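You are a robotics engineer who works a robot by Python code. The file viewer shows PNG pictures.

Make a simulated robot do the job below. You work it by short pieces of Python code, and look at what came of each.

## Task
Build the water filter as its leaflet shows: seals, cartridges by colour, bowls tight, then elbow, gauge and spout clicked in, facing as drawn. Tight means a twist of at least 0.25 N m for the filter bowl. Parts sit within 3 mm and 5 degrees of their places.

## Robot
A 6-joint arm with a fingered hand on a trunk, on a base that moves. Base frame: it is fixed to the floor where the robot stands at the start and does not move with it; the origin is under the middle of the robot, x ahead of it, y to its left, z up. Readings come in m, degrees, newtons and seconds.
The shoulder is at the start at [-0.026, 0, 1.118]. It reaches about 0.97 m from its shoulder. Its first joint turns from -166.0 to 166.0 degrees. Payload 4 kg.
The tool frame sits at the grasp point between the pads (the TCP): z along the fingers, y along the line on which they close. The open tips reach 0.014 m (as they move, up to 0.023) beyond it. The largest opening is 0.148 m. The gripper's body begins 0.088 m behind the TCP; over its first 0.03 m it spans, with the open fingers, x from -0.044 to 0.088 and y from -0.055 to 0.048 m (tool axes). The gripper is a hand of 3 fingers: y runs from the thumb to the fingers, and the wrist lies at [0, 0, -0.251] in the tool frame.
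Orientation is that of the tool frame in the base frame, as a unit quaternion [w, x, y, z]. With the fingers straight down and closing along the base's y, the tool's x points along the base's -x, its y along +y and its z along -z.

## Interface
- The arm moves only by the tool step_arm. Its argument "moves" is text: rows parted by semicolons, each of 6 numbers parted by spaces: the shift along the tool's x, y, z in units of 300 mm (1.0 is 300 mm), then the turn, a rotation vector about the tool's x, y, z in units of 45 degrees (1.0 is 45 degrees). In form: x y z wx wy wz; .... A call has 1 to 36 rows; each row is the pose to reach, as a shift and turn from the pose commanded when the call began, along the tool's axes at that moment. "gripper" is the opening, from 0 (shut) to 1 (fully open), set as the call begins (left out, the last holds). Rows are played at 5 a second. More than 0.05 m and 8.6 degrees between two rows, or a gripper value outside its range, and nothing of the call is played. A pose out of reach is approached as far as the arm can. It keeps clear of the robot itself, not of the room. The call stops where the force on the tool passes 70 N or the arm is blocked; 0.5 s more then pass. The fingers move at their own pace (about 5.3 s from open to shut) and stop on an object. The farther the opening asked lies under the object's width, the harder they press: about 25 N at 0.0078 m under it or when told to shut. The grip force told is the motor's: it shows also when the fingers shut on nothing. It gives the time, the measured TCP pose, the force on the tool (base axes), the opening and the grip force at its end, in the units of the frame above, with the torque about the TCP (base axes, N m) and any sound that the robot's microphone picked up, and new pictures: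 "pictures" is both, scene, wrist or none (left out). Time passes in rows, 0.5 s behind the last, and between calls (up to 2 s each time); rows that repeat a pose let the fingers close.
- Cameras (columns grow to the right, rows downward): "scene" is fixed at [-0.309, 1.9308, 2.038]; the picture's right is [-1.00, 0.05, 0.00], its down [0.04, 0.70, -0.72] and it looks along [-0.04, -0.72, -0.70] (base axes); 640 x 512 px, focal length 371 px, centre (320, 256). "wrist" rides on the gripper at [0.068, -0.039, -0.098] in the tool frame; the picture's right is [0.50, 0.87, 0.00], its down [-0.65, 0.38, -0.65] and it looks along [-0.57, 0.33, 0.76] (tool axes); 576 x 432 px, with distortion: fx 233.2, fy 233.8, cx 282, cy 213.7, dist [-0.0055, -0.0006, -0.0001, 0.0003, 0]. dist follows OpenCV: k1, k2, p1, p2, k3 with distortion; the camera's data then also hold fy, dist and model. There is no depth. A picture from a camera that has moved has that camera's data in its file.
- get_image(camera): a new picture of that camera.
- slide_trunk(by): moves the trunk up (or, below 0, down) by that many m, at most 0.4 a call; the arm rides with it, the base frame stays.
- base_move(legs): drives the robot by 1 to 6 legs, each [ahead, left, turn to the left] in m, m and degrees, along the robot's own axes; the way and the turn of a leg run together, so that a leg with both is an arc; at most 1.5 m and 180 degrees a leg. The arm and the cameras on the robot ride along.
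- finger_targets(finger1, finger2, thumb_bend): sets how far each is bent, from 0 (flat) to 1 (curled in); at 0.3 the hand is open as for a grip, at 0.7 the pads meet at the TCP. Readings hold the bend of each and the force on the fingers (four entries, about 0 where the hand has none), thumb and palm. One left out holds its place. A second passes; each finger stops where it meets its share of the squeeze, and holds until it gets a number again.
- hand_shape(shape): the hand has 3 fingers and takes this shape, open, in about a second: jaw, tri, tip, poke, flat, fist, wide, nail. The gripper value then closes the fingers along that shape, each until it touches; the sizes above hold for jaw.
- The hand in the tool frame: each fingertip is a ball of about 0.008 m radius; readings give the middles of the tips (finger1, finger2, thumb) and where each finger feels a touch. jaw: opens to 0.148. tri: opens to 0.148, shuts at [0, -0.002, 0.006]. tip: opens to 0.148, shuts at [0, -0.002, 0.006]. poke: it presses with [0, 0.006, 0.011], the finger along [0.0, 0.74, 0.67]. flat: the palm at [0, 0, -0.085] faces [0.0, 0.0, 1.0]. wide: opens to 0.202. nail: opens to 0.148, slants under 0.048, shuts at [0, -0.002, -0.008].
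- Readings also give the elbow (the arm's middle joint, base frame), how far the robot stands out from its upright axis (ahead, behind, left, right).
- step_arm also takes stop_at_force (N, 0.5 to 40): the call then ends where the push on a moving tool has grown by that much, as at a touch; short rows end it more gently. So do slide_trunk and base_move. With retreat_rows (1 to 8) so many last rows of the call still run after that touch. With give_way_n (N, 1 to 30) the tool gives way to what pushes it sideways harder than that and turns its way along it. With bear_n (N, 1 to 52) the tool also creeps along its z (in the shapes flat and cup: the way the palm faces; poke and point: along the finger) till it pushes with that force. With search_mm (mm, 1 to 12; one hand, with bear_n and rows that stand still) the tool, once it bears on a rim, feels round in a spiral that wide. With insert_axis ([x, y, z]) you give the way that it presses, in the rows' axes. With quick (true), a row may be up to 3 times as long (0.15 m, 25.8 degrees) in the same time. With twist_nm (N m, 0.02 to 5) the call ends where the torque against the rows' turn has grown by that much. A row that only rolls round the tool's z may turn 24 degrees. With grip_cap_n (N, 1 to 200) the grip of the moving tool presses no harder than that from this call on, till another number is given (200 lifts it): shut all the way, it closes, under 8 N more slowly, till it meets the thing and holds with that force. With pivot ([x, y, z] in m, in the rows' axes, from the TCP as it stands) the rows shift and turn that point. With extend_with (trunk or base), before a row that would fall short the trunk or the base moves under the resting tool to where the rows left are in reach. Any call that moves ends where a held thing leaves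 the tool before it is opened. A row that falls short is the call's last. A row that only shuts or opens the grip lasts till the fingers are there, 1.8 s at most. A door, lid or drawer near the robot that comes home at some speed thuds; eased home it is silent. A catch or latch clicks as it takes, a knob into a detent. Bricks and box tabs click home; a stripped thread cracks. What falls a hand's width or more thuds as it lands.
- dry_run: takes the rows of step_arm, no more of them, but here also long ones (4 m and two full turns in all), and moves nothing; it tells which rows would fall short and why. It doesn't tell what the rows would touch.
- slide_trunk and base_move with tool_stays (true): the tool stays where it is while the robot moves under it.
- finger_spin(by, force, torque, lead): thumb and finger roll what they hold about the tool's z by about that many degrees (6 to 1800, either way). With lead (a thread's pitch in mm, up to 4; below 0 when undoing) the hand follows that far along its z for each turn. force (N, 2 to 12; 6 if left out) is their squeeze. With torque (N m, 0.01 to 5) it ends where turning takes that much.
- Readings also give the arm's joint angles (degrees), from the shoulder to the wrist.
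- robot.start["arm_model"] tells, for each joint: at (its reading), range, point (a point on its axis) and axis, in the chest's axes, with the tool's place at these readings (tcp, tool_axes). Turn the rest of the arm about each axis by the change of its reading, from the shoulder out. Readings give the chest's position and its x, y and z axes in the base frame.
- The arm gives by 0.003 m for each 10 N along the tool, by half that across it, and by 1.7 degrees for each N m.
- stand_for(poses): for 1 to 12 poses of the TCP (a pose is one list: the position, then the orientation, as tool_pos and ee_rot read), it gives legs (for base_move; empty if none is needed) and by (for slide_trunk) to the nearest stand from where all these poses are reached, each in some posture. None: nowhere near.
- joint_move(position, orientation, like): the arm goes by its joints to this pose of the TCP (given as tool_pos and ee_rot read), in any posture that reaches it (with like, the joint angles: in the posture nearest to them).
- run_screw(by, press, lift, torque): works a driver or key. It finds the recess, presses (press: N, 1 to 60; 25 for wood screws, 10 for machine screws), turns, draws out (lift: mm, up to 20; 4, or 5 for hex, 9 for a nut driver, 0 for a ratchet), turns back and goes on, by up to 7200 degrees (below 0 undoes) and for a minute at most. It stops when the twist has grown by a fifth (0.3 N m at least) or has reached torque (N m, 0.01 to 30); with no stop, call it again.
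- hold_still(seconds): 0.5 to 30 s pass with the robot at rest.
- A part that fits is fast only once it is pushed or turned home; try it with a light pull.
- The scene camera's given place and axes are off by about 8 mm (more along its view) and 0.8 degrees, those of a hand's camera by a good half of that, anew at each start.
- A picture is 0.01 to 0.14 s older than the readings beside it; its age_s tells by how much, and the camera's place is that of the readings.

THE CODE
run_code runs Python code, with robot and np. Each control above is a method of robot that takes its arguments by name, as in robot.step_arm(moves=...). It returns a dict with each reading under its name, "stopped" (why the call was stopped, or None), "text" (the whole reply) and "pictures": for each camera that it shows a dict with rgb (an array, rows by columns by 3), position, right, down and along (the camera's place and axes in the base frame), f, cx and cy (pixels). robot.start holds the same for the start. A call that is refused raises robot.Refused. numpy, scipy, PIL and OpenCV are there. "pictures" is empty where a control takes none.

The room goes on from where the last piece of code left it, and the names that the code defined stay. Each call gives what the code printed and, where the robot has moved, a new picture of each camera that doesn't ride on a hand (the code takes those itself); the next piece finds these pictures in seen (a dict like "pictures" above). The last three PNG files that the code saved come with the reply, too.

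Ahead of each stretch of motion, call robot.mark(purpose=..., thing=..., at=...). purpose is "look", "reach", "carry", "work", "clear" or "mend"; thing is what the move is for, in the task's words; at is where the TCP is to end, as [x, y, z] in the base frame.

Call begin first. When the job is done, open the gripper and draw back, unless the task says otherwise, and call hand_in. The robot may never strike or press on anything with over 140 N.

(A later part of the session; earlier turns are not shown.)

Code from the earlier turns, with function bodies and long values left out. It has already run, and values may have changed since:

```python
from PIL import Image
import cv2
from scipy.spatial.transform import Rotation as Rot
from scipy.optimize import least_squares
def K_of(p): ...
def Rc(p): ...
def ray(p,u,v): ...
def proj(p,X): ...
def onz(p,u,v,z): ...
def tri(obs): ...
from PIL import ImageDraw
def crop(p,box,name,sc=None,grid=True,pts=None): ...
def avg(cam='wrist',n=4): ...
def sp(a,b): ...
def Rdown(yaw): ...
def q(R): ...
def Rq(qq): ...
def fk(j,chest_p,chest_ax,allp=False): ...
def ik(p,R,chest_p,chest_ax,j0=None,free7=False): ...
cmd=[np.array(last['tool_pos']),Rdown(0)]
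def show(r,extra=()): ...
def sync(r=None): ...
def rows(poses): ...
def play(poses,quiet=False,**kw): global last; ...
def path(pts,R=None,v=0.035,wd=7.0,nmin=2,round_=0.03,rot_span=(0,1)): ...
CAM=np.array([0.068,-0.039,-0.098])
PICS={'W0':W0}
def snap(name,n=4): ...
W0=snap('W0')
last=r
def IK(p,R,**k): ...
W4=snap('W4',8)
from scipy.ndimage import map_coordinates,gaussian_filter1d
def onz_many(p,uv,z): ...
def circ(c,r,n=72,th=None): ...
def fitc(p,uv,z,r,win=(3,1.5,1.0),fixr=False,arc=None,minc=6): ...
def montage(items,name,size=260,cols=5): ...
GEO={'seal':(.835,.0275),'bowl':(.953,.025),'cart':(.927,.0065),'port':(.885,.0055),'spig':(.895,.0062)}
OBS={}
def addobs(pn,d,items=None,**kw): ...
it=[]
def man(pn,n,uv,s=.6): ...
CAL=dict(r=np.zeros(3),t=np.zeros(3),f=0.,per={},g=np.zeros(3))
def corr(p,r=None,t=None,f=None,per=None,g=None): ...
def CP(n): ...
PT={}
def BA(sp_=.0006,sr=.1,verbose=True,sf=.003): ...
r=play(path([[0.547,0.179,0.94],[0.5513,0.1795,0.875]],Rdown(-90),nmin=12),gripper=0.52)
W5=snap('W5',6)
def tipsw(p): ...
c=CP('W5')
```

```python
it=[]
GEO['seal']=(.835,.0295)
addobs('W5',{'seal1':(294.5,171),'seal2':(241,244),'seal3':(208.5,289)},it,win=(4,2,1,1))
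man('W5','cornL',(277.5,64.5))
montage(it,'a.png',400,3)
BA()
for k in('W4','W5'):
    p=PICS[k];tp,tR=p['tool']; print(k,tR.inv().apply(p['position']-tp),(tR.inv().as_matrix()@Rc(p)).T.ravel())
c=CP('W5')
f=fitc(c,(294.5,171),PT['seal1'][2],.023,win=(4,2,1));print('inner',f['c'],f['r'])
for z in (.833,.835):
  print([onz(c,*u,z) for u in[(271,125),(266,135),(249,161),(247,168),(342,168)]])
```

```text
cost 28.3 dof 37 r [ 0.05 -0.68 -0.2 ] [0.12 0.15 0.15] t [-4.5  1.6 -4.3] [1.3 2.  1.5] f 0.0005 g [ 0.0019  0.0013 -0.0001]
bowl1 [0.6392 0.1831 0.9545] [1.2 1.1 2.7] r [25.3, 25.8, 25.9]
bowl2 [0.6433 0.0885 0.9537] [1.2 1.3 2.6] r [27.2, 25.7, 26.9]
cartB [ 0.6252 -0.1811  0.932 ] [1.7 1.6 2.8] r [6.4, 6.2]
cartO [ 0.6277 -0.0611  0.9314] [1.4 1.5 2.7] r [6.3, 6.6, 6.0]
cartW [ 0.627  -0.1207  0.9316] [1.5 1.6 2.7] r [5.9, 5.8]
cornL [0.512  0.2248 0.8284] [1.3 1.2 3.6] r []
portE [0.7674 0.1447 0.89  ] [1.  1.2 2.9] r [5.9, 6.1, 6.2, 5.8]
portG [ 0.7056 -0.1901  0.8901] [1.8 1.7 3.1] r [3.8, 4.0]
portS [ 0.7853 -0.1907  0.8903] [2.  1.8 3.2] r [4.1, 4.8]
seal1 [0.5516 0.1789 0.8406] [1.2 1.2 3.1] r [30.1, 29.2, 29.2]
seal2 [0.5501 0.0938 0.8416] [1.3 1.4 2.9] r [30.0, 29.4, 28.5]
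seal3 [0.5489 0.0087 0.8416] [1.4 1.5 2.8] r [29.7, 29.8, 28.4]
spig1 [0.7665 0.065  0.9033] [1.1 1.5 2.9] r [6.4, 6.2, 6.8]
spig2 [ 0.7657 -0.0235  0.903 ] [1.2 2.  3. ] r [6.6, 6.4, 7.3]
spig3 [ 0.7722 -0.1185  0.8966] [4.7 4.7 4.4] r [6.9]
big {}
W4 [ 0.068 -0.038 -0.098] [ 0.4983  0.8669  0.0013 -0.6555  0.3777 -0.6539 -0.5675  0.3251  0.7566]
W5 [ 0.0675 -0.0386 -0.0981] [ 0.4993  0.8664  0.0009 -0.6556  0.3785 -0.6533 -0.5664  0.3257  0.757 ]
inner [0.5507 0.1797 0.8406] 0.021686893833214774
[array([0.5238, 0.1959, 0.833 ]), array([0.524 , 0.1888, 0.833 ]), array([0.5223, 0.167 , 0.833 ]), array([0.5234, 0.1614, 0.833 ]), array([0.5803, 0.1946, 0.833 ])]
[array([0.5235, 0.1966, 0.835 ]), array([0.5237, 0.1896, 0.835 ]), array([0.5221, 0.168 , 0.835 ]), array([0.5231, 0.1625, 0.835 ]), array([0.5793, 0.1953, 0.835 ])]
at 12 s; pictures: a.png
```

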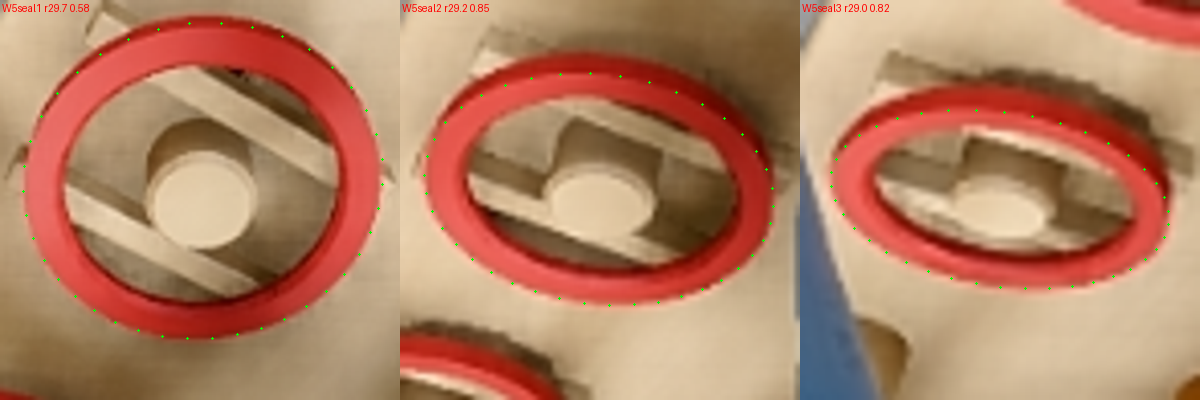

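```python
def meas(p):
    # tool position from both the reading and the camera's reported place
    tp,tR=p['tool']; return (tp+np.array(p['position'])-tR.apply(CAM))/2
def blend(p=None,a=.6):
    m=meas(p) if p is not None else np.array(last['tool_pos'])
    cmd[0]=cmd[0]+a*(m-cmd[0]); cmd[1]=Rot.from_rotvec(a*(Rq(last['ee_rot'])*cmd[1].inv()).as_rotvec())*cmd[1]
def still(n=1): return [(cmd[0].copy(),cmd[1])]*n
blend(W5,.9)
r=play(path([[0.5512,0.1793,0.845]],Rdown(-90),v=.012),stop_at_force=3)
if not r['stopped']:
    r=play(still(),gripper=0,grip_cap_n=8); print(r['fingertips'])
W6=snap('W6',6);c=CP('W6')
crop(W6,(180,120,400,300),'a.png',6,pts=np.r_[proj(c,circ(PT['seal1'],.0287,36)),proj(c,tipsw(W6))])
print(r['text'])
```

```text
stopped stopped in row 4: the force on the tool changed by as much as was asked; the commanded pose now lies on the row's line, as far along as the tool got | tool_pos [0.5509, 0.1809, 0.8463] | wrist_force [0.3, -0.1, 0.5] | moment [0.04, -0.05, -0.01] | grip_width 0.0766 | gripper_force 0.0 | finger forces [0.4, 0.5, 0.1, 0.1, 0.0, 0.0] | joint angles [-26.1, 27.8, 0.0, 122.9, -9.4, 22.2, 34.9] | yaw/tilt [-90.24  -0.08   0.24]
    {'touch': [[0.0418, 0.0212, 0.0148], [-0.0408, 0.0215, 0.0154], None], "joints allow a turn about the tool's z of": [140.0, -200.0], 'stopped in row 4': "the force on the tool changed by as much as was asked; the commanded pose now lies on the row's line, as far along as the tool got"}
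t: 13.9
tool_pos: [0.5509, 0.1809, 0.8463]
ee_rot: [0.002, 0.709, 0.706, 0.001]
wrist_force: [0.3, -0.1, 0.5]
moment: [0.04, -0.05, -0.01]
grip_width: 0.0766
gripper_force: 0.0
shape: jaw
bend: [0.49, 0.49, 0.49]
finger forces: [0.4, 0.5, 0.1, 0.1, 0.0, 0.0]
fingertips: [[0.0395, 0.0232, 0.0062], [-0.0407, 0.0234, 0.0052], [-0.0002, -0.0458, 0.0058]]
touch: [[0.0418, 0.0212, 0.0148], [-0.0408, 0.0215, 0.0154], -]
joint angles: [-26.1, 27.8, 0.0, 122.9, -9.4, 22.2, 34.9]
elbow: [0.4135, 0.0938, 1.4036]
joints allow a turn about the tool's z of: [140.0, -200.0]
trunk travel left (down, up): [-0.269, 0.048]
robot x, y, heading: [0.2089, -0.0019, 0.1]
stands out: [0.402, 0.282, 0.36, 0.26]
chest position: [0.1527, -0.0006, 1.1231]
chest axes: [[0.9903, 0.0015, -0.1387], [-0.0015, 1.0, 0.0], [0.1387, 0.0002, 0.9903]]
stopped in row 4: the force on the tool changed by as much as was asked; the commanded pose now lies on the row's line, as far along as the tool got
at 14 s; pictures: scene, a.png
```

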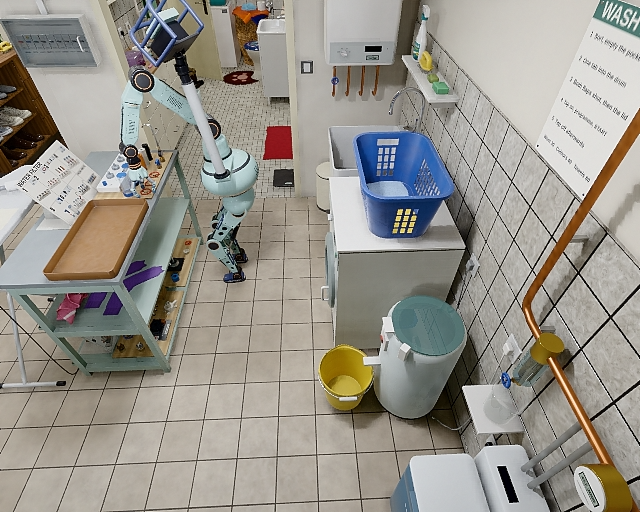

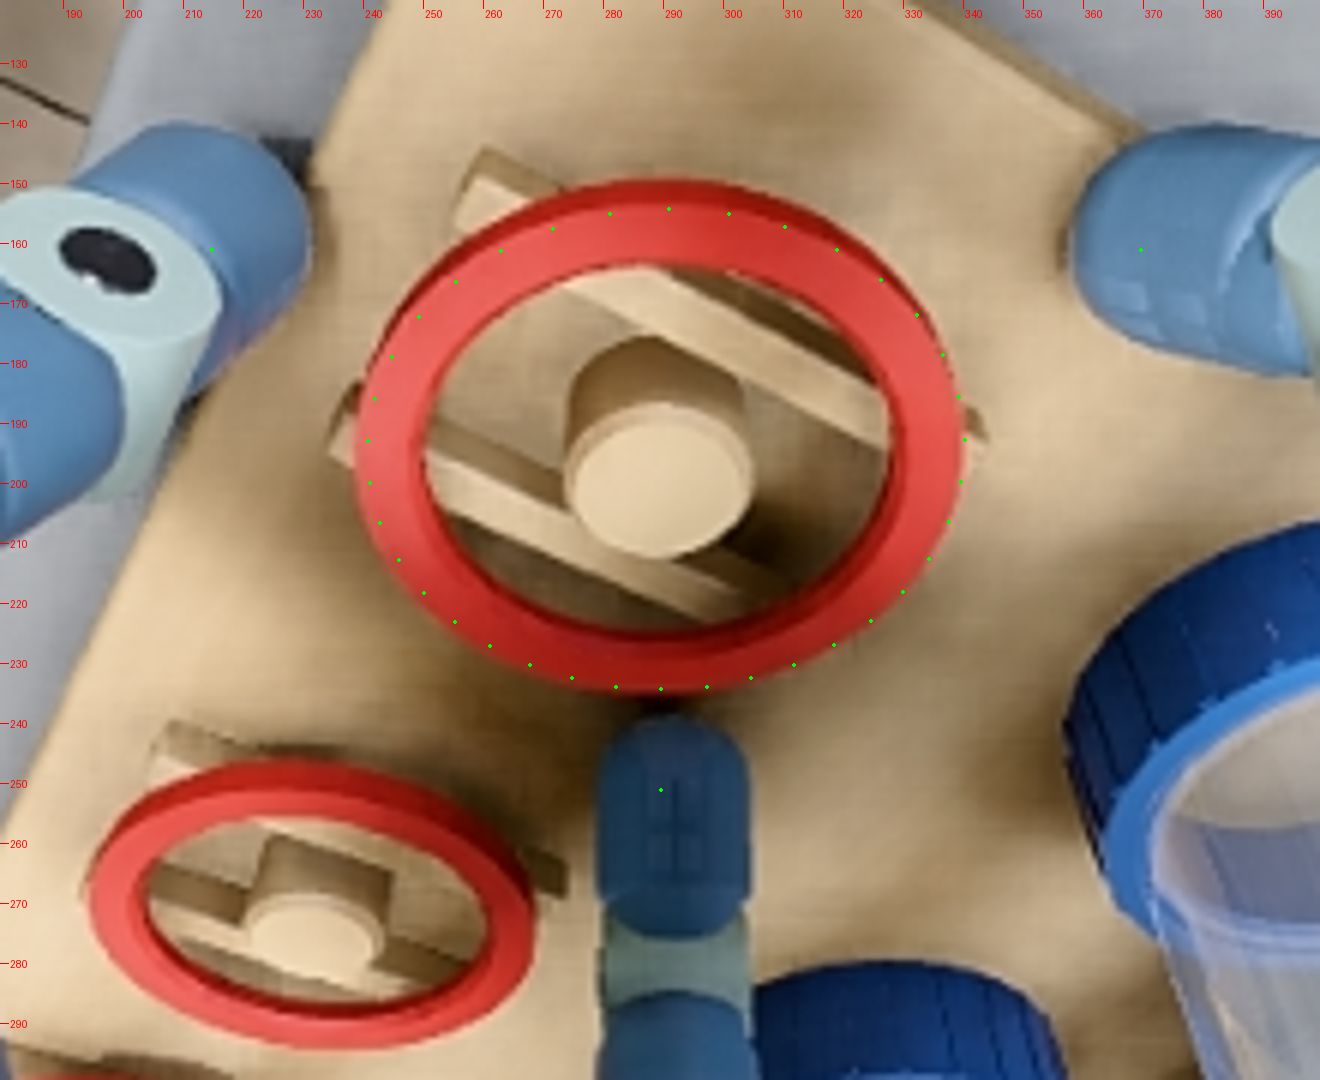

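```python
r=play([(cmd[0]+[0,-.001,.0015],cmd[1])]*6,gripper=0,grip_cap_n=8); print(r['fingertips'])
W7=snap('W7',6);c=CP('W7')
crop(W7,(180,120,400,300),'a.png',6,pts=np.r_[proj(c,circ(PT['seal1'],.0287,36)),proj(c,tipsw(W7))])
```

```text
stopped None | tool_pos [0.5513, 0.1803, 0.8483] | wrist_force [-0.2, 0.5, 0.7] | moment [-0.02, -0.04, -0.03] | grip_width 0.0534 | gripper_force 8.0 | finger forces [6.3, 6.3, 0.1, 0.0, 5.9, 0.0] | joint angles [-25.9, 27.6, 0.0, 123.0, -9.3, 22.3, 34.5] | yaw/tilt [-90.24  -0.08   0.08]
    {'mean force': [-0.02, -0.06, -0.1], 'touch': [[0.0255, 0.0157, 0.0055], [-0.025, 0.0151, 0.0054], [0.0007, -0.0267, 0.0049]], "joints allow a turn about the tool's z of": [140.0, -200.0]}
[[0.0297, 0.0175, 0.0047], [-0.0299, 0.0168, 0.0051], [-0.0001, -0.0314, 0.0053]]
at 15 s; pictures: scene, a.png
```

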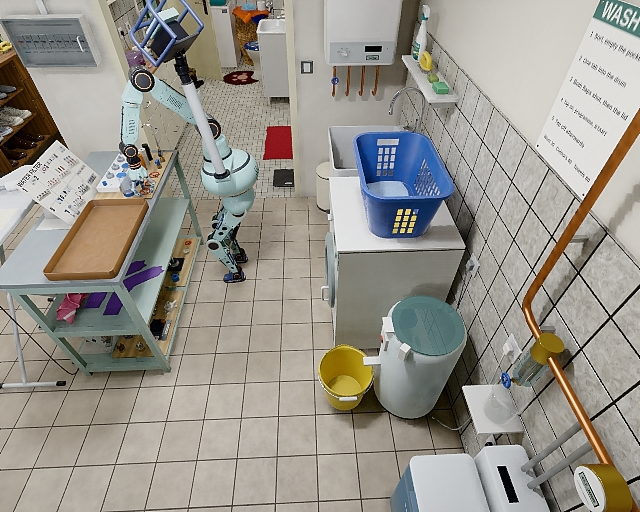

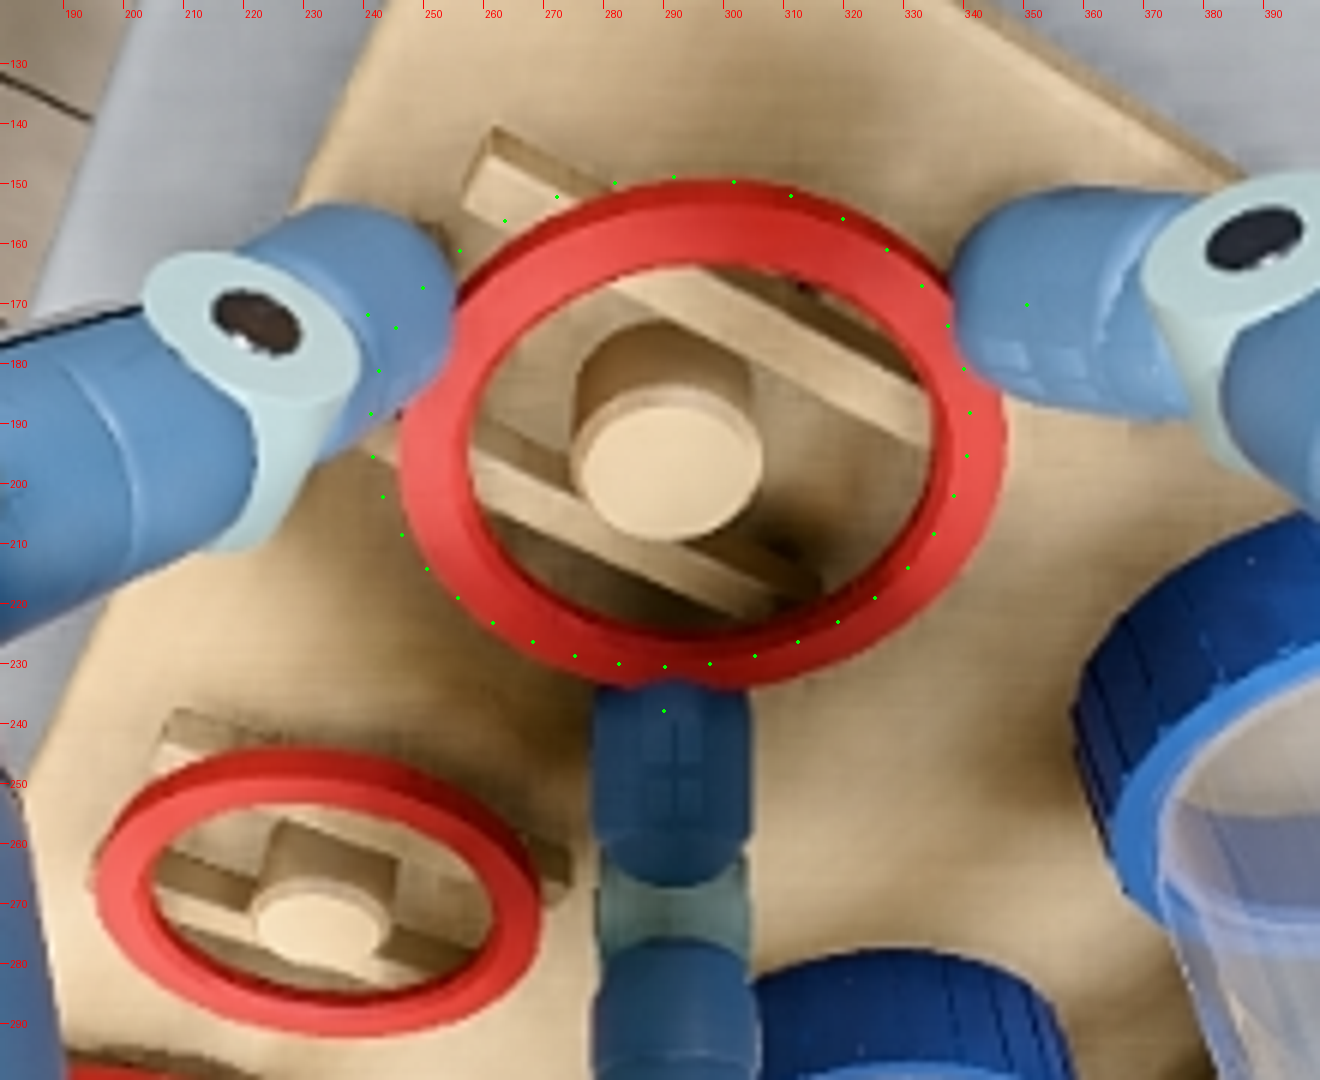

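```python
blend(W7,.5)
robot.mark(purpose='carry',thing='seal',at=[0.7645,0.065,0.885])
r=play(path([[0.551,0.180,1.0],[0.7645,0.065,1.0],[0.7645,0.065,0.922]],Rdown(-90),v=.035,round_=.04))
W8=snap('W8',6);c=CP('W8')
crop(W8,(180,100,400,280),'a.png',6,pts=np.r_[proj(c,circ(PT['spig1'],.0062,18))])
crop(W8,(0,0,576,432),'b.png',2)
```

```text
stopped None | tool_pos [0.766, 0.0643, 0.9214] | wrist_force [-0.3, 0.3, -0.2] | moment [0.02, -0.01, -0.02] | grip_width 0.0527 | gripper_force 7.9 | finger forces [7.1, 7.3, 0.0, 0.0, 5.5, 0.1] | joint angles [-6.3, 37.3, 0.0, 82.9, -0.8, 52.0, 7.0] | yaw/tilt [-90.16   0.24  -0.08]
    {'touch': [[0.0252, 0.0162, 0.006], [-0.0249, 0.0165, 0.0053], [0.0008, -0.0269, 0.0064]], "joints allow a turn about the tool's z of": [160.0, -180.0]}
at 19 s; pictures: scene, a.png, b.png
```

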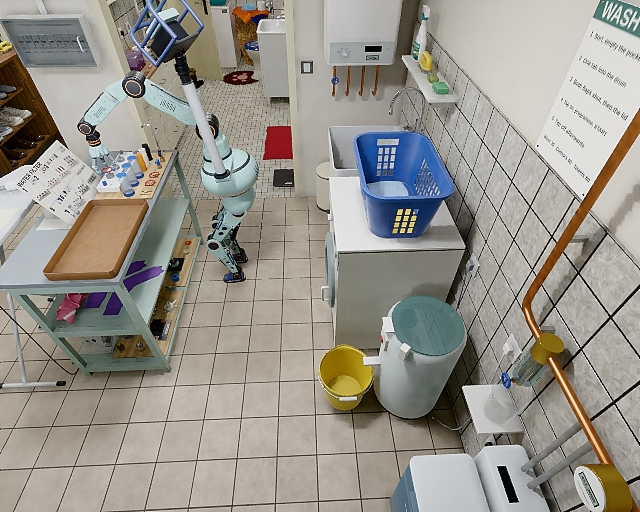

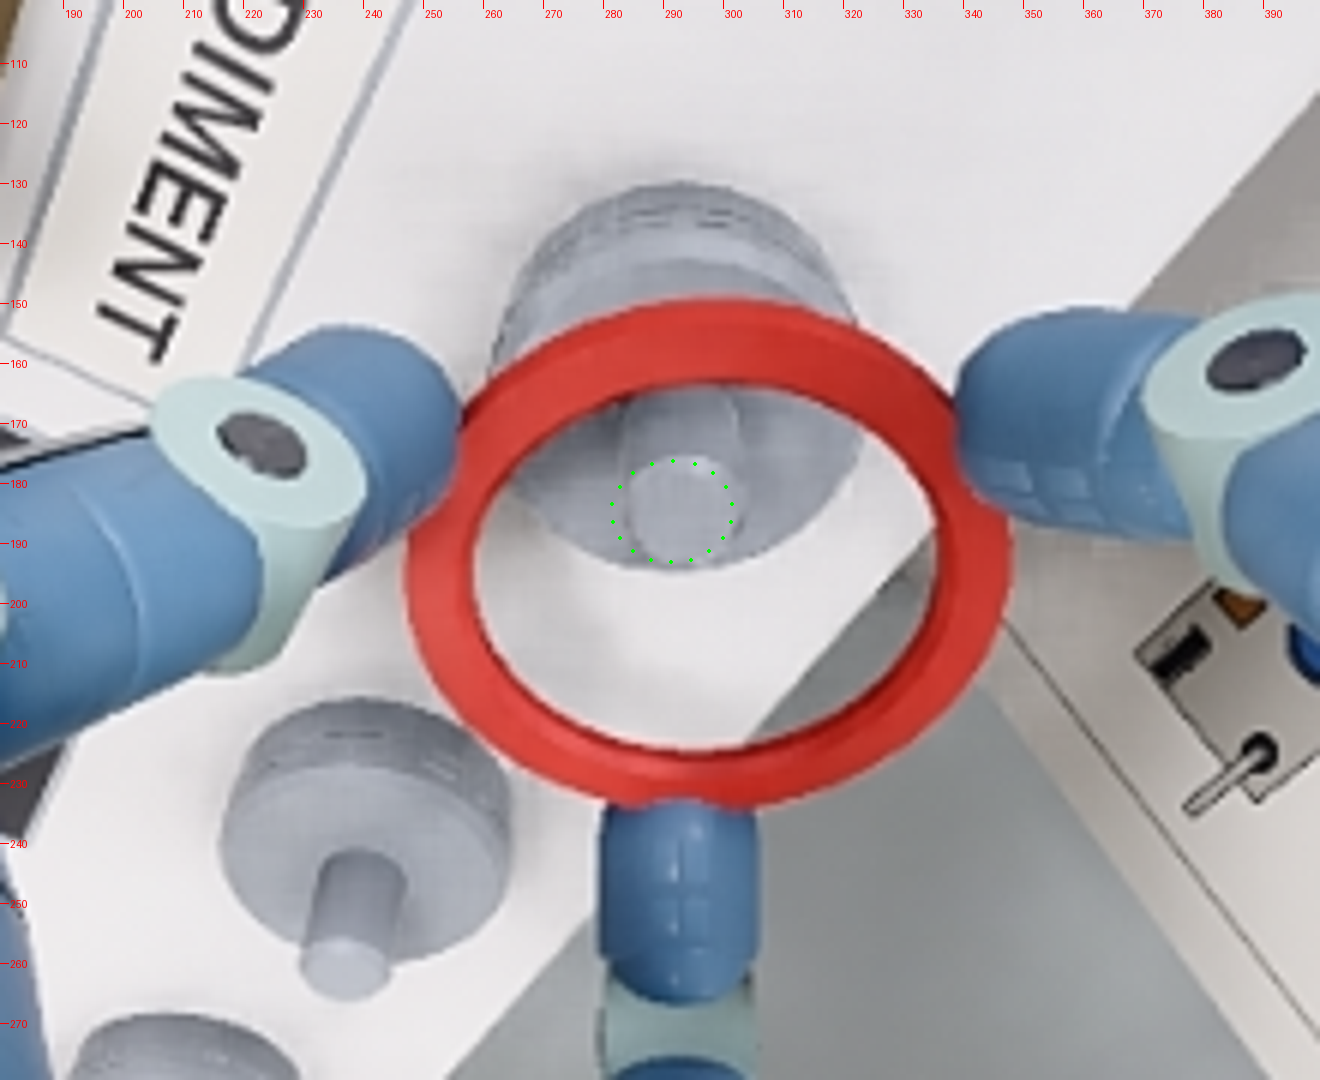

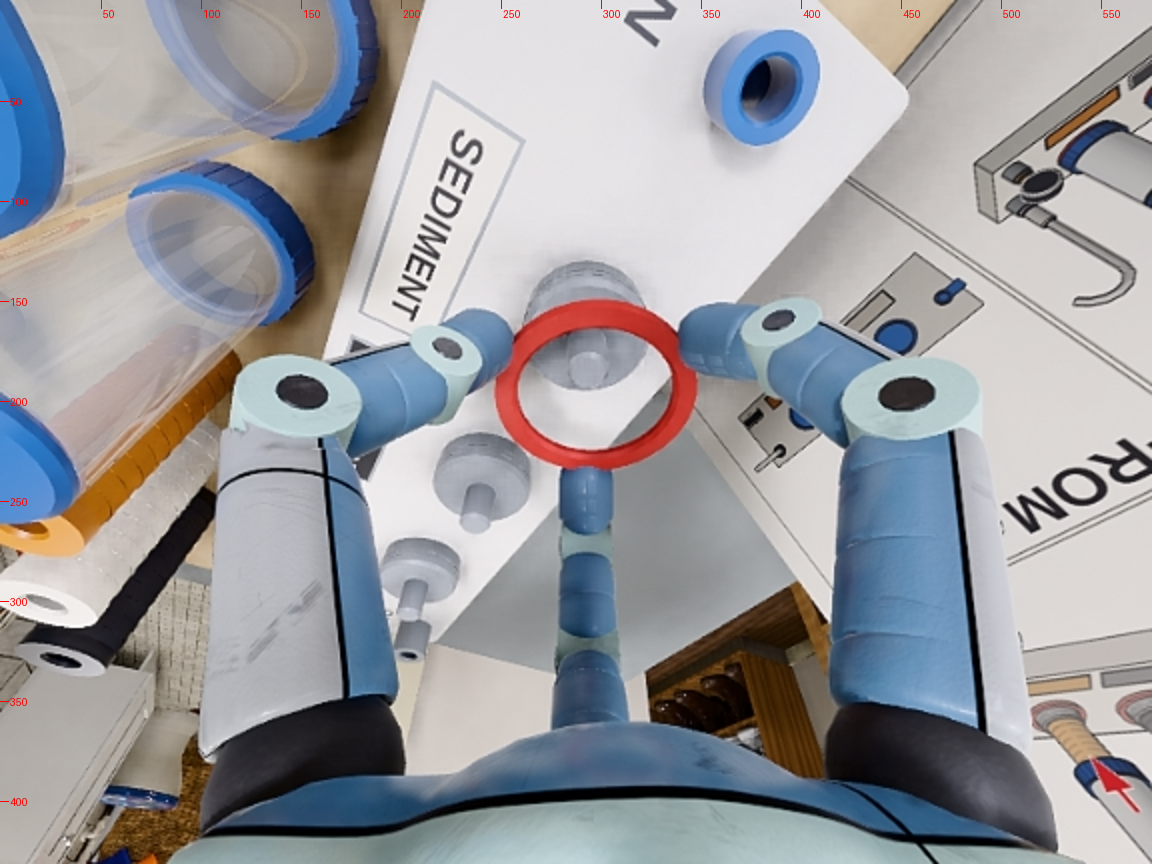

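```python
it=[]
GEO.update(seal=(.843,.0287),cart=(.934,.0062),port=(.893,.0058),spig=(.906,.0063),bowl=(.957,.0255))
addobs('W8',{'spig1':(293,184.5),'spig2':(237,261),'spig3':(205,306),'portE':(385.5,44.5),'cartW':(21.5,301),'cartB':(30,329)},it,win=(2,1,1),minc=3)
GEO['port']=(.893,.0042);addobs('W8',{'portS':(204,327.3)},it,win=(1.5,1,1),minc=3)
addobs('W6',{'seal1':(289,199),'seal2':(231,274)},it,win=(2,1,1),fixr=True)
for pn in('W0','W4','W5'):
    for n in('seal1','seal2','seal3'):
        p=PICS[pn];d=PT[n]-p['position'];a=np.degrees(np.arctan2(d[1],d[0]))
        addobs(pn,{n:OBS[(pn,n)]['uv']},it,win=(2,1,1),arc=[(a-100,a+100)])
montage(it,'a.png',220,6)
ZPRI={'cornL':(0.8312,.0007)}
RCN=Rot.from_matrix(np.array([[.5,.866,0],[-.6552,.3783,-.654],[-.5664,.327,.7565]]).T).as_matrix()
def toolcam(p=None):
    d=dict(p or W0);d.update(position=CAM,right=RCN[:,0],down=RCN[:,1],along=RCN[:,2]);return d
TOOLOBS=[]
import inspect
def BA(sp_=.0006,sr=.1,verbose=True,sf=.003):
    names=sorted({n for _,n in OBS if sum(1 for k in OBS if k[1]==n)>1});pn=sorted({p for p,n in OBS if n in names})
    X0=[tri([(PICS[p],*o['uv']) for (p,m),o in OBS.items() if m==n])[0] for n in names]
    by={p:[(names.index(n),o) for (pp,n),o in OBS.items() if pp==p and n in names] for p in pn}
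    def un(x): return x[:3],x[3:6],x[6],x[7:10],x[10:10+6*len(pn)].reshape(-1,6),x[10+6*len(pn):].reshape(-1,3)
    def f(x,det=False):
        r,t,ff,g,per,X=un(x);res=[];D={}
        for i,p in enumerate(pn):
            c=corr(PICS[p],r,t,ff,per[i],g if p in('W0','W1') else None)
            e=proj(c,X[[k for k,_ in by[p]]])-np.array([o['uv'] for _,o in by[p]])
            for (k,_),ee in zip(by[p],e): D[(p,names[k])]=ee
            e=(e/np.array([o.get('s',.35) for _,o in by[p]])[:,None]).ravel()
            res.append(np.sign(e)*np.sqrt(8*(np.sqrt(1+e*e/4)-1)))
        if det: return D
        res.append([(X[names.index(n),2]-v)/s for n,(v,s) in ZPRI.items()])
        for uv,Xt,s in TOOLOBS: res.append((proj(corr(toolcam(),r,t,ff),Xt)[0]-uv)/s)
        return np.concatenate(res+[r/np.radians(.35),t/.003,[ff/sf],g/[.004,.004,.004],(per/([sp_]*3+[np.radians(sr)]*3)).ravel()])
    s=least_squares(f,np.r_[np.zeros(10+6*len(pn)),np.ravel(X0)],x_scale=.001)
    r,t,ff,g,per,X=un(s.x);sd=un(np.sqrt(np.diag(np.linalg.inv(s.jac.T@s.jac))))
    CAL.update(r=r,t=t,f=ff,g=g,per=dict(zip(pn,per)))
    print('cost',round(2*s.cost,1),'dof',len(s.fun)-len(s.x),'r',np.degrees(r).round(2),np.degrees(sd[0]).round(2),'t',(t*1e3).round(1),(sd[1]*1e3).round(1),'f',round(ff,4),'g',g)
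    for n,x,e in zip(names,X,sd[5]):
        PT[n]=x
        if verbose is True or (verbose and n.startswith(verbose)): print(n,x,(e*1e3).round(1),'r',[round(o['rr']*(CP(p)['position'][2]-x[2])*1e3,1) for (p,m),o in OBS.items() if m==n and 'rr' in o])
    print('big',{k:v.round(1).tolist() for k,v in f(s.x,True).items() if np.abs(v).max()>.8})
BA()
c=CP('W8');m=meas(W8)+CAL['per']['W8'][:3];print('tool',m,cmd[0])
it=[]
for dz in(.002,.004,.006):
    f=fitc(c,(297,199),m[2]-dz,.0287,win=(3,1.5,1),arc=[(-160,-75),(-45,40)]);print(dz,f['c']-m,f['r']);it.append(('ring',c,f))
for z in (.868,.871,.874):
    f=fitc(c,(292,156),z,.0215,win=(4,2,1),arc=[(40,200)]);print('bossfoot',f['c'],f['r']);it.append(('foot',c,f))
for z in (.884,.887,.890):
    f=fitc(c,(292,170),z,.021,win=(4,2,1),arc=[(-130,10)]);print('bosstop',f['c'],f['r']);it.append(('top',c,f))
montage(it,'b.png',300,3)
```

```text
cost 40.7 dof 56 r [-0.   -0.61 -0.21] [0.11 0.12 0.12] t [-4.9  2.8 -5.2] [0.9 1.3 1.1] f -0.0002 g [0.0019 0.0003 0.0007]
bowl1 [0.6392 0.1829 0.9555] [1.1 0.9 1.5] r [25.4, 25.9, 26.0]
bowl2 [0.6434 0.0881 0.9547] [1.  1.1 1.5] r [27.2, 25.8, 26.9]
cartB [ 0.6258 -0.1821  0.9334] [1.1 1.2 1.8] r [6.4, 6.2, 7.8]
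cartO [ 0.628  -0.0617  0.9325] [1.  1.2 1.6] r [6.3, 6.6, 6.0]
cartW [ 0.6272 -0.1213  0.9328] [1.  1.2 1.7] r [5.9, 5.8, 5.4]
cornL [0.5115 0.2244 0.831 ] [0.9 1.  0.7] r []
portE [0.768  0.1447 0.8908] [0.8 0.8 1.6] r [5.9, 6.1, 6.2, 5.8, 6.2]
portG [ 0.7064 -0.1907  0.8911] [1.3 1.3 2. ] r [3.8, 4.0]
portS [ 0.7862 -0.1911  0.8912] [1.2 1.3 1.9] r [4.1, 4.8, 4.6]
seal1 [0.5511 0.1784 0.8428] [0.9 1.  1.6] r [29.0, 28.7, 28.9, 30.6]
seal2 [0.5502 0.0933 0.8435] [0.9 1.2 1.5] r [28.9, 28.6, 28.6, 30.4]
seal3 [0.549  0.008  0.8437] [1.  1.2 1.6] r [28.9, 28.5, 28.5]
spig1 [0.7669 0.0649 0.9042] [0.8 0.9 1.7] r [6.4, 6.2, 6.8, 6.2]
spig2 [ 0.7661 -0.0237  0.9041] [0.9 1.1 1.7] r [6.6, 6.5, 7.3, 6.6]
spig3 [ 0.7652 -0.112   0.904 ] [1.1 1.4 1.8] r [6.8, 6.9]
big {('W4', 'spig3'): [0.1, 1.6]}
tool [0.7659 0.0645 0.9211] [0.7645 0.065  0.922 ]
0.002 [ 0.0028  0.0007 -0.002 ] 0.028462901639228825
0.004 [ 0.0036 -0.0005 -0.004 ] 0.028996785098988898
0.006 [ 0.0045 -0.0018 -0.006 ] 0.02953885766287543
bossfoot [0.7679 0.0634 0.868 ] 0.021535906836532788
bossfoot [0.767  0.0647 0.871 ] 0.021108702770772713
bossfoot [0.7662 0.066  0.874 ] 0.02068507609281812
bosstop [0.7676 0.0637 0.884 ] 0.02139724097664981
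bosstop [0.7667 0.0651 0.887 ] 0.020869576774978846
bosstop [0.7657 0.0665 0.89  ] 0.02045049724318225
at 19 s; pictures: a.png, b.png
```

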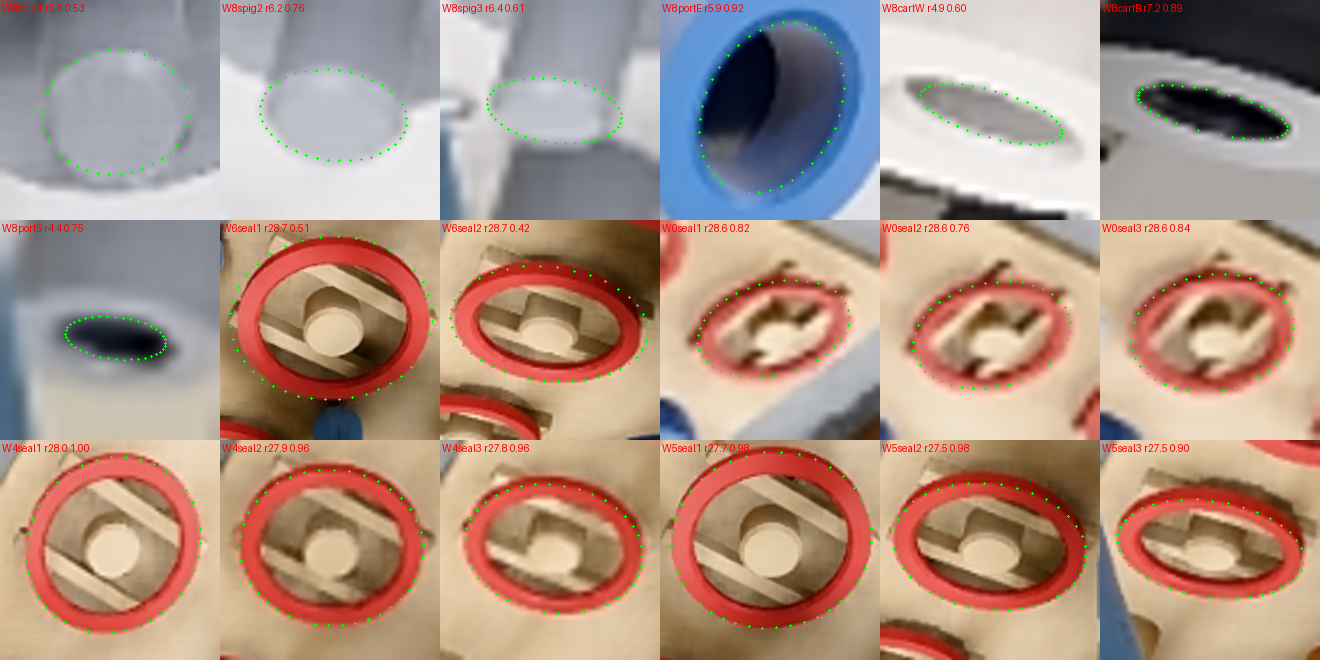

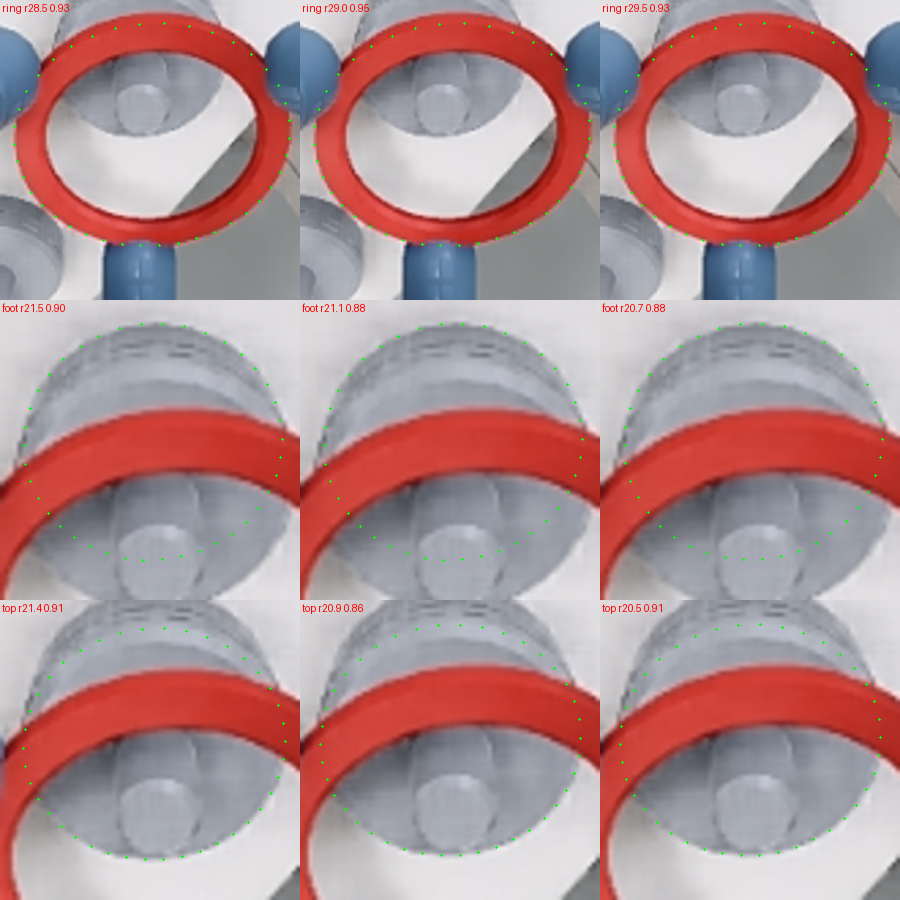

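```python
del OBS[('W6','seal1')],OBS[('W6','seal2')],OBS[('W4','spig3')]
cmd[0]=m.copy()
robot.mark(purpose='carry',thing='seal',at=[0.7639,0.0649,0.886])
r=play(path([[0.7639,0.0649,0.910],[0.7639,0.0649,0.8855]],Rdown(-90),v=.008),stop_at_force=3)
W9=snap('W9',4);c=CP('W9')
crop(W9,(180,100,400,280),'a.png',6,pts=np.r_[proj(c,circ(PT['spig1'],.0062,18))])
```

```text
stopped None | tool_pos [0.7629, 0.0643, 0.8855] | wrist_force [0.2, -0.2, 0.6] | moment [-0.01, -0.01, -0.03] | grip_width 0.0524 | gripper_force 8.0 | finger forces [7.4, 7.5, 0.0, 0.1, 5.4, 0.1] | joint angles [-6.2, 40.1, 0.0, 84.3, -0.9, 47.8, 7.0] | yaw/tilt [-90.16   0.24  -0.08]
    {'touch': [[0.0247, 0.0168, 0.0063], [-0.0248, 0.0158, 0.0056], [0.0014, -0.0261, 0.0047]], "joints allow a turn about the tool's z of": [160.0, -180.0]}
at 21 s; pictures: scene, a.png
```

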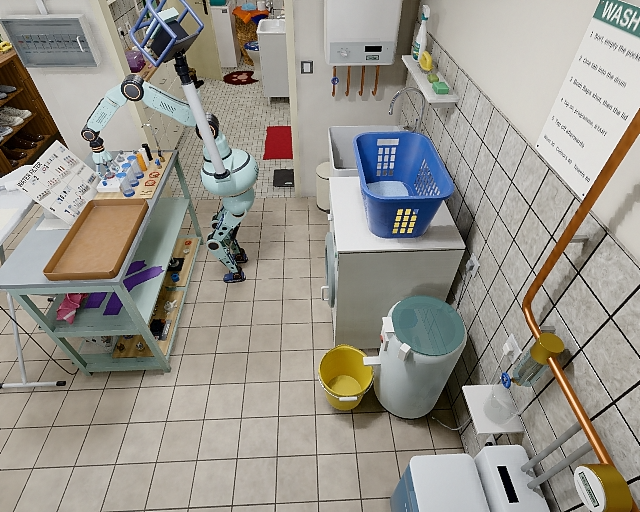

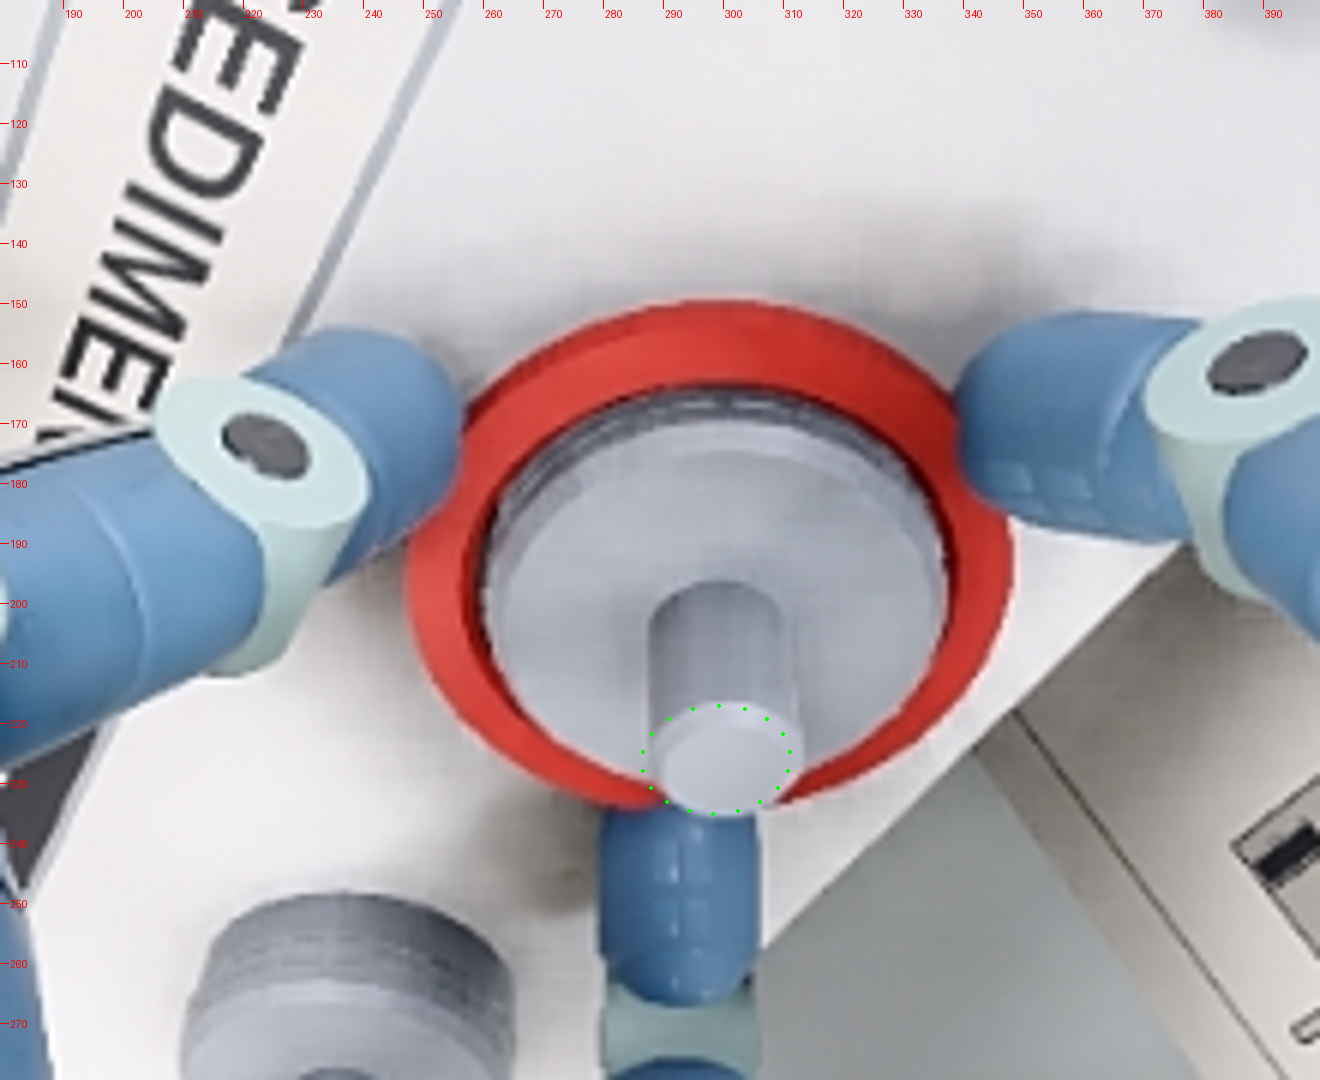

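```python
r=play(path([cmd[0]+[0,0,-.003]],v=.002),stop_at_force=2)
robot.mark(purpose='clear',thing='seal',at=cmd[0].tolist())
r=play([(cmd[0]+[0,0,.001],cmd[1])]*3,gripper=0.52)
W10=snap('W10',4);c=CP('W10')
crop(W10,(180,100,400,280),'a.png',6,pts=np.r_[proj(c,circ([*PT['spig1'][:2],.875],.0287,36))])
```

```text
stopped stopped in row 2: the force on the tool changed by as much as was asked; the commanded pose now lies on the row's line, as far along as the tool got | tool_pos [0.7637, 0.0651, 0.8842] | wrist_force [0.2, -0.3, -0.5] | moment [-0.01, -0.05, -0.01] | grip_width 0.0524 | gripper_force 8.4 | finger forces [7.7, 7.3, 0.1, 0.0, 5.6, 0.0] | joint angles [-6.3, 40.2, 0.0, 84.2, -0.9, 47.7, 7.0] | yaw/tilt [-90.16   0.24  -0.08]
    {'touch': [[0.025, 0.0161, 0.0064], [-0.0247, 0.016, 0.0058], [0.0006, -0.026, 0.0063]], "joints allow a turn about the tool's z of": [160.0, -180.0], 'stopped in row 2': "the force on the tool changed by as much as was asked; the commanded pose now lies on the row's line, as far along as the tool got"}
stopped None | tool_pos [0.7634, 0.0657, 0.886] | wrist_force [0.5, -0.4, -0.2] | moment [-0.01, 0.03, -0.02] | grip_width 0.0763 | gripper_force 0.0 | finger forces [0.1, 0.0, 0.0, 0.0, 0.1, 0.0] | joint angles [-6.3, 40.1, 0.0, 84.2, -0.9, 47.8, 7.0] | yaw/tilt [-90.16   0.24  -0.08]
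    {'mean force': [-0.14, 0.02, 0.16], "joints allow a turn about the tool's z of": [160.0, -180.0]}
at 23 s; pictures: scene, a.png
```

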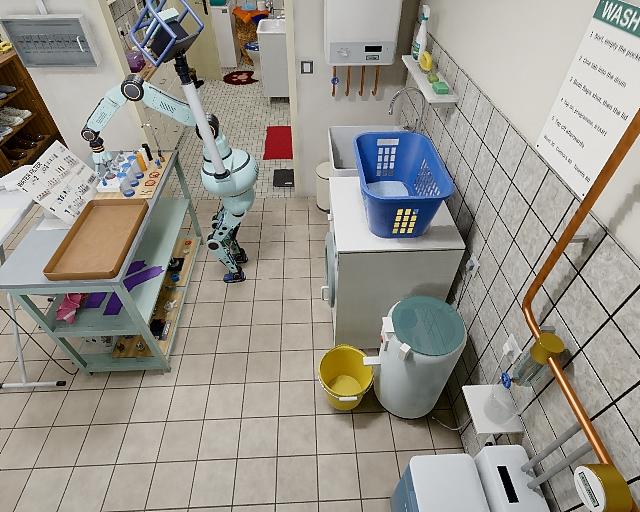

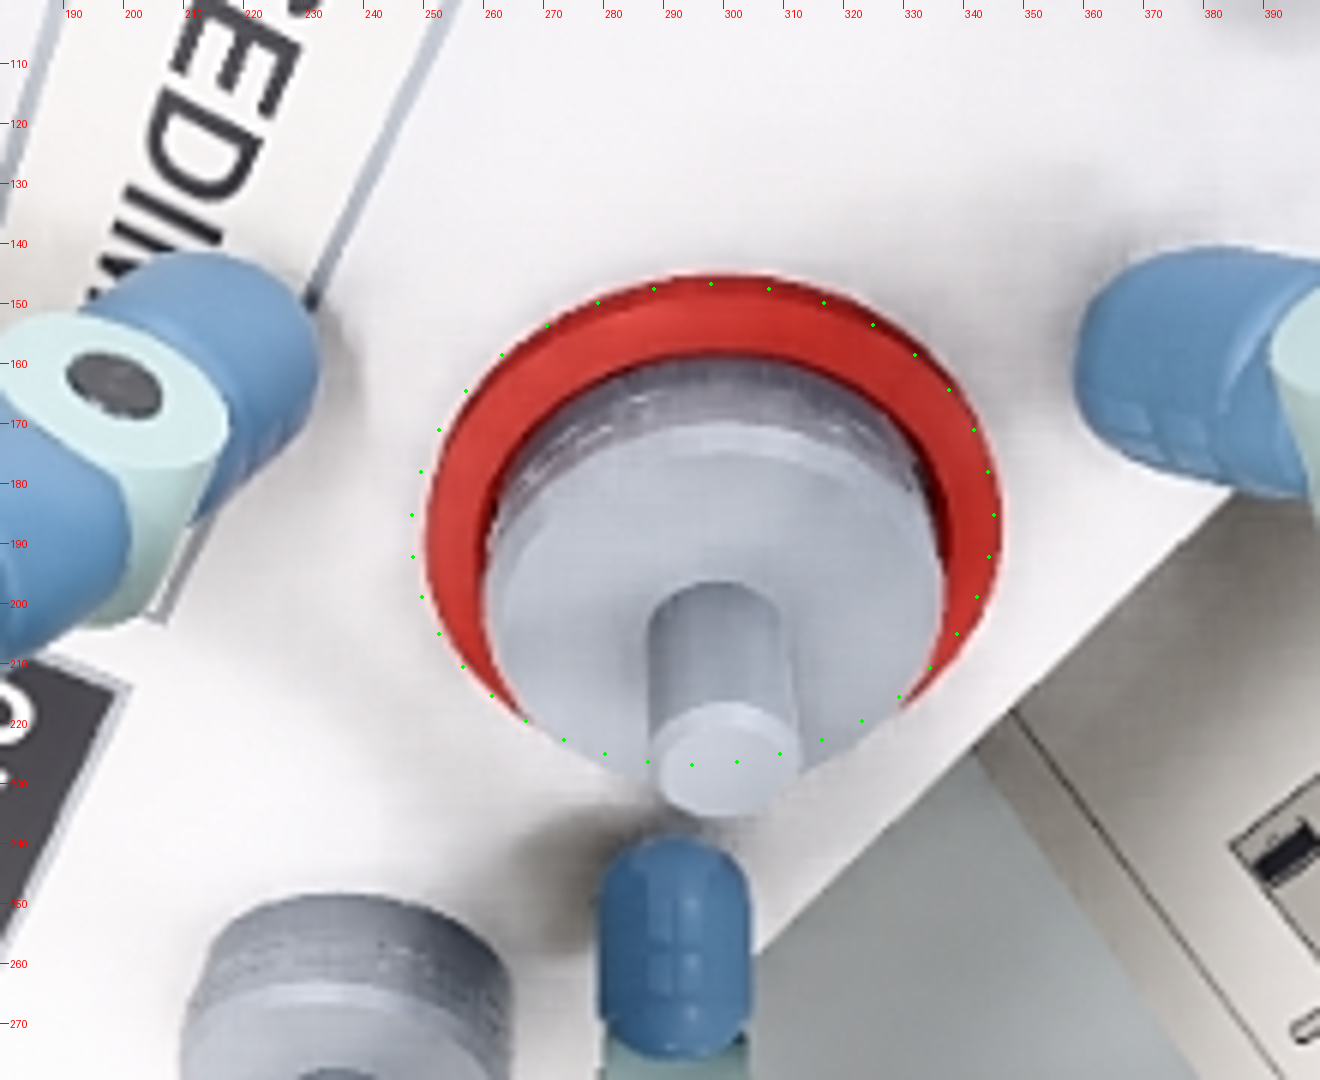

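```python
def get_seal(n):
    g=np.array([PT[n][0]-.0015,PT[n][1]+.0003,0.849])
    robot.mark(purpose='reach',thing='seal',at=g.tolist())
    r=play(path([[*cmd[0][:2],1.0],[g[0],g[1],1.0],g],Rdown(-90),v=.035,round_=.04))
    if r['stopped']: return r
    blend(a=.4)
    return play(still(),gripper=0,grip_cap_n=8)
blend(W10,.5)
r=get_seal('seal2')
p=snap('W11',4)
crop(p,(180,100,400,280),'a.png',5)
```

```text
stopped None | tool_pos [0.5479, 0.0915, 0.8492] | wrist_force [0.1, -0.3, -0.7] | moment [-0.02, 0.01, 0.01] | grip_width 0.0764 | gripper_force 0.1 | finger forces [0.0, 0.0, 0.0, 0.0, 0.0, 0.1] | joint angles [-14.0, 24.3, 0.0, 129.4, -5.6, 18.7, 18.9] | yaw/tilt [-89.51   0.08  -0.08]
    {"joints allow a turn about the tool's z of": [150.0, -190.0]}
stopped None | tool_pos [0.5479, 0.0915, 0.8496] | wrist_force [-0.4, -1.0, 0.0] | moment [0.01, -0.02, -0.04] | grip_width 0.0533 | gripper_force 8.1 | finger forces [6.2, 6.8, 0.1, 0.0, 6.3, 0.0] | joint angles [-14.0, 24.3, 0.0, 129.4, -5.6, 18.7, 18.9] | yaw/tilt [-89.51   0.08  -0.08]
    {'mean force': [-0.04, 0.09, 0.19], 'touch': [[0.0228, 0.015, 0.0053], [-0.0258, 0.0139, 0.0049], [0.0016, -0.028, 0.0057]], "joints allow a turn about the tool's z of": [150.0, -190.0]}
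at 29 s; pictures: scene, a.png
```

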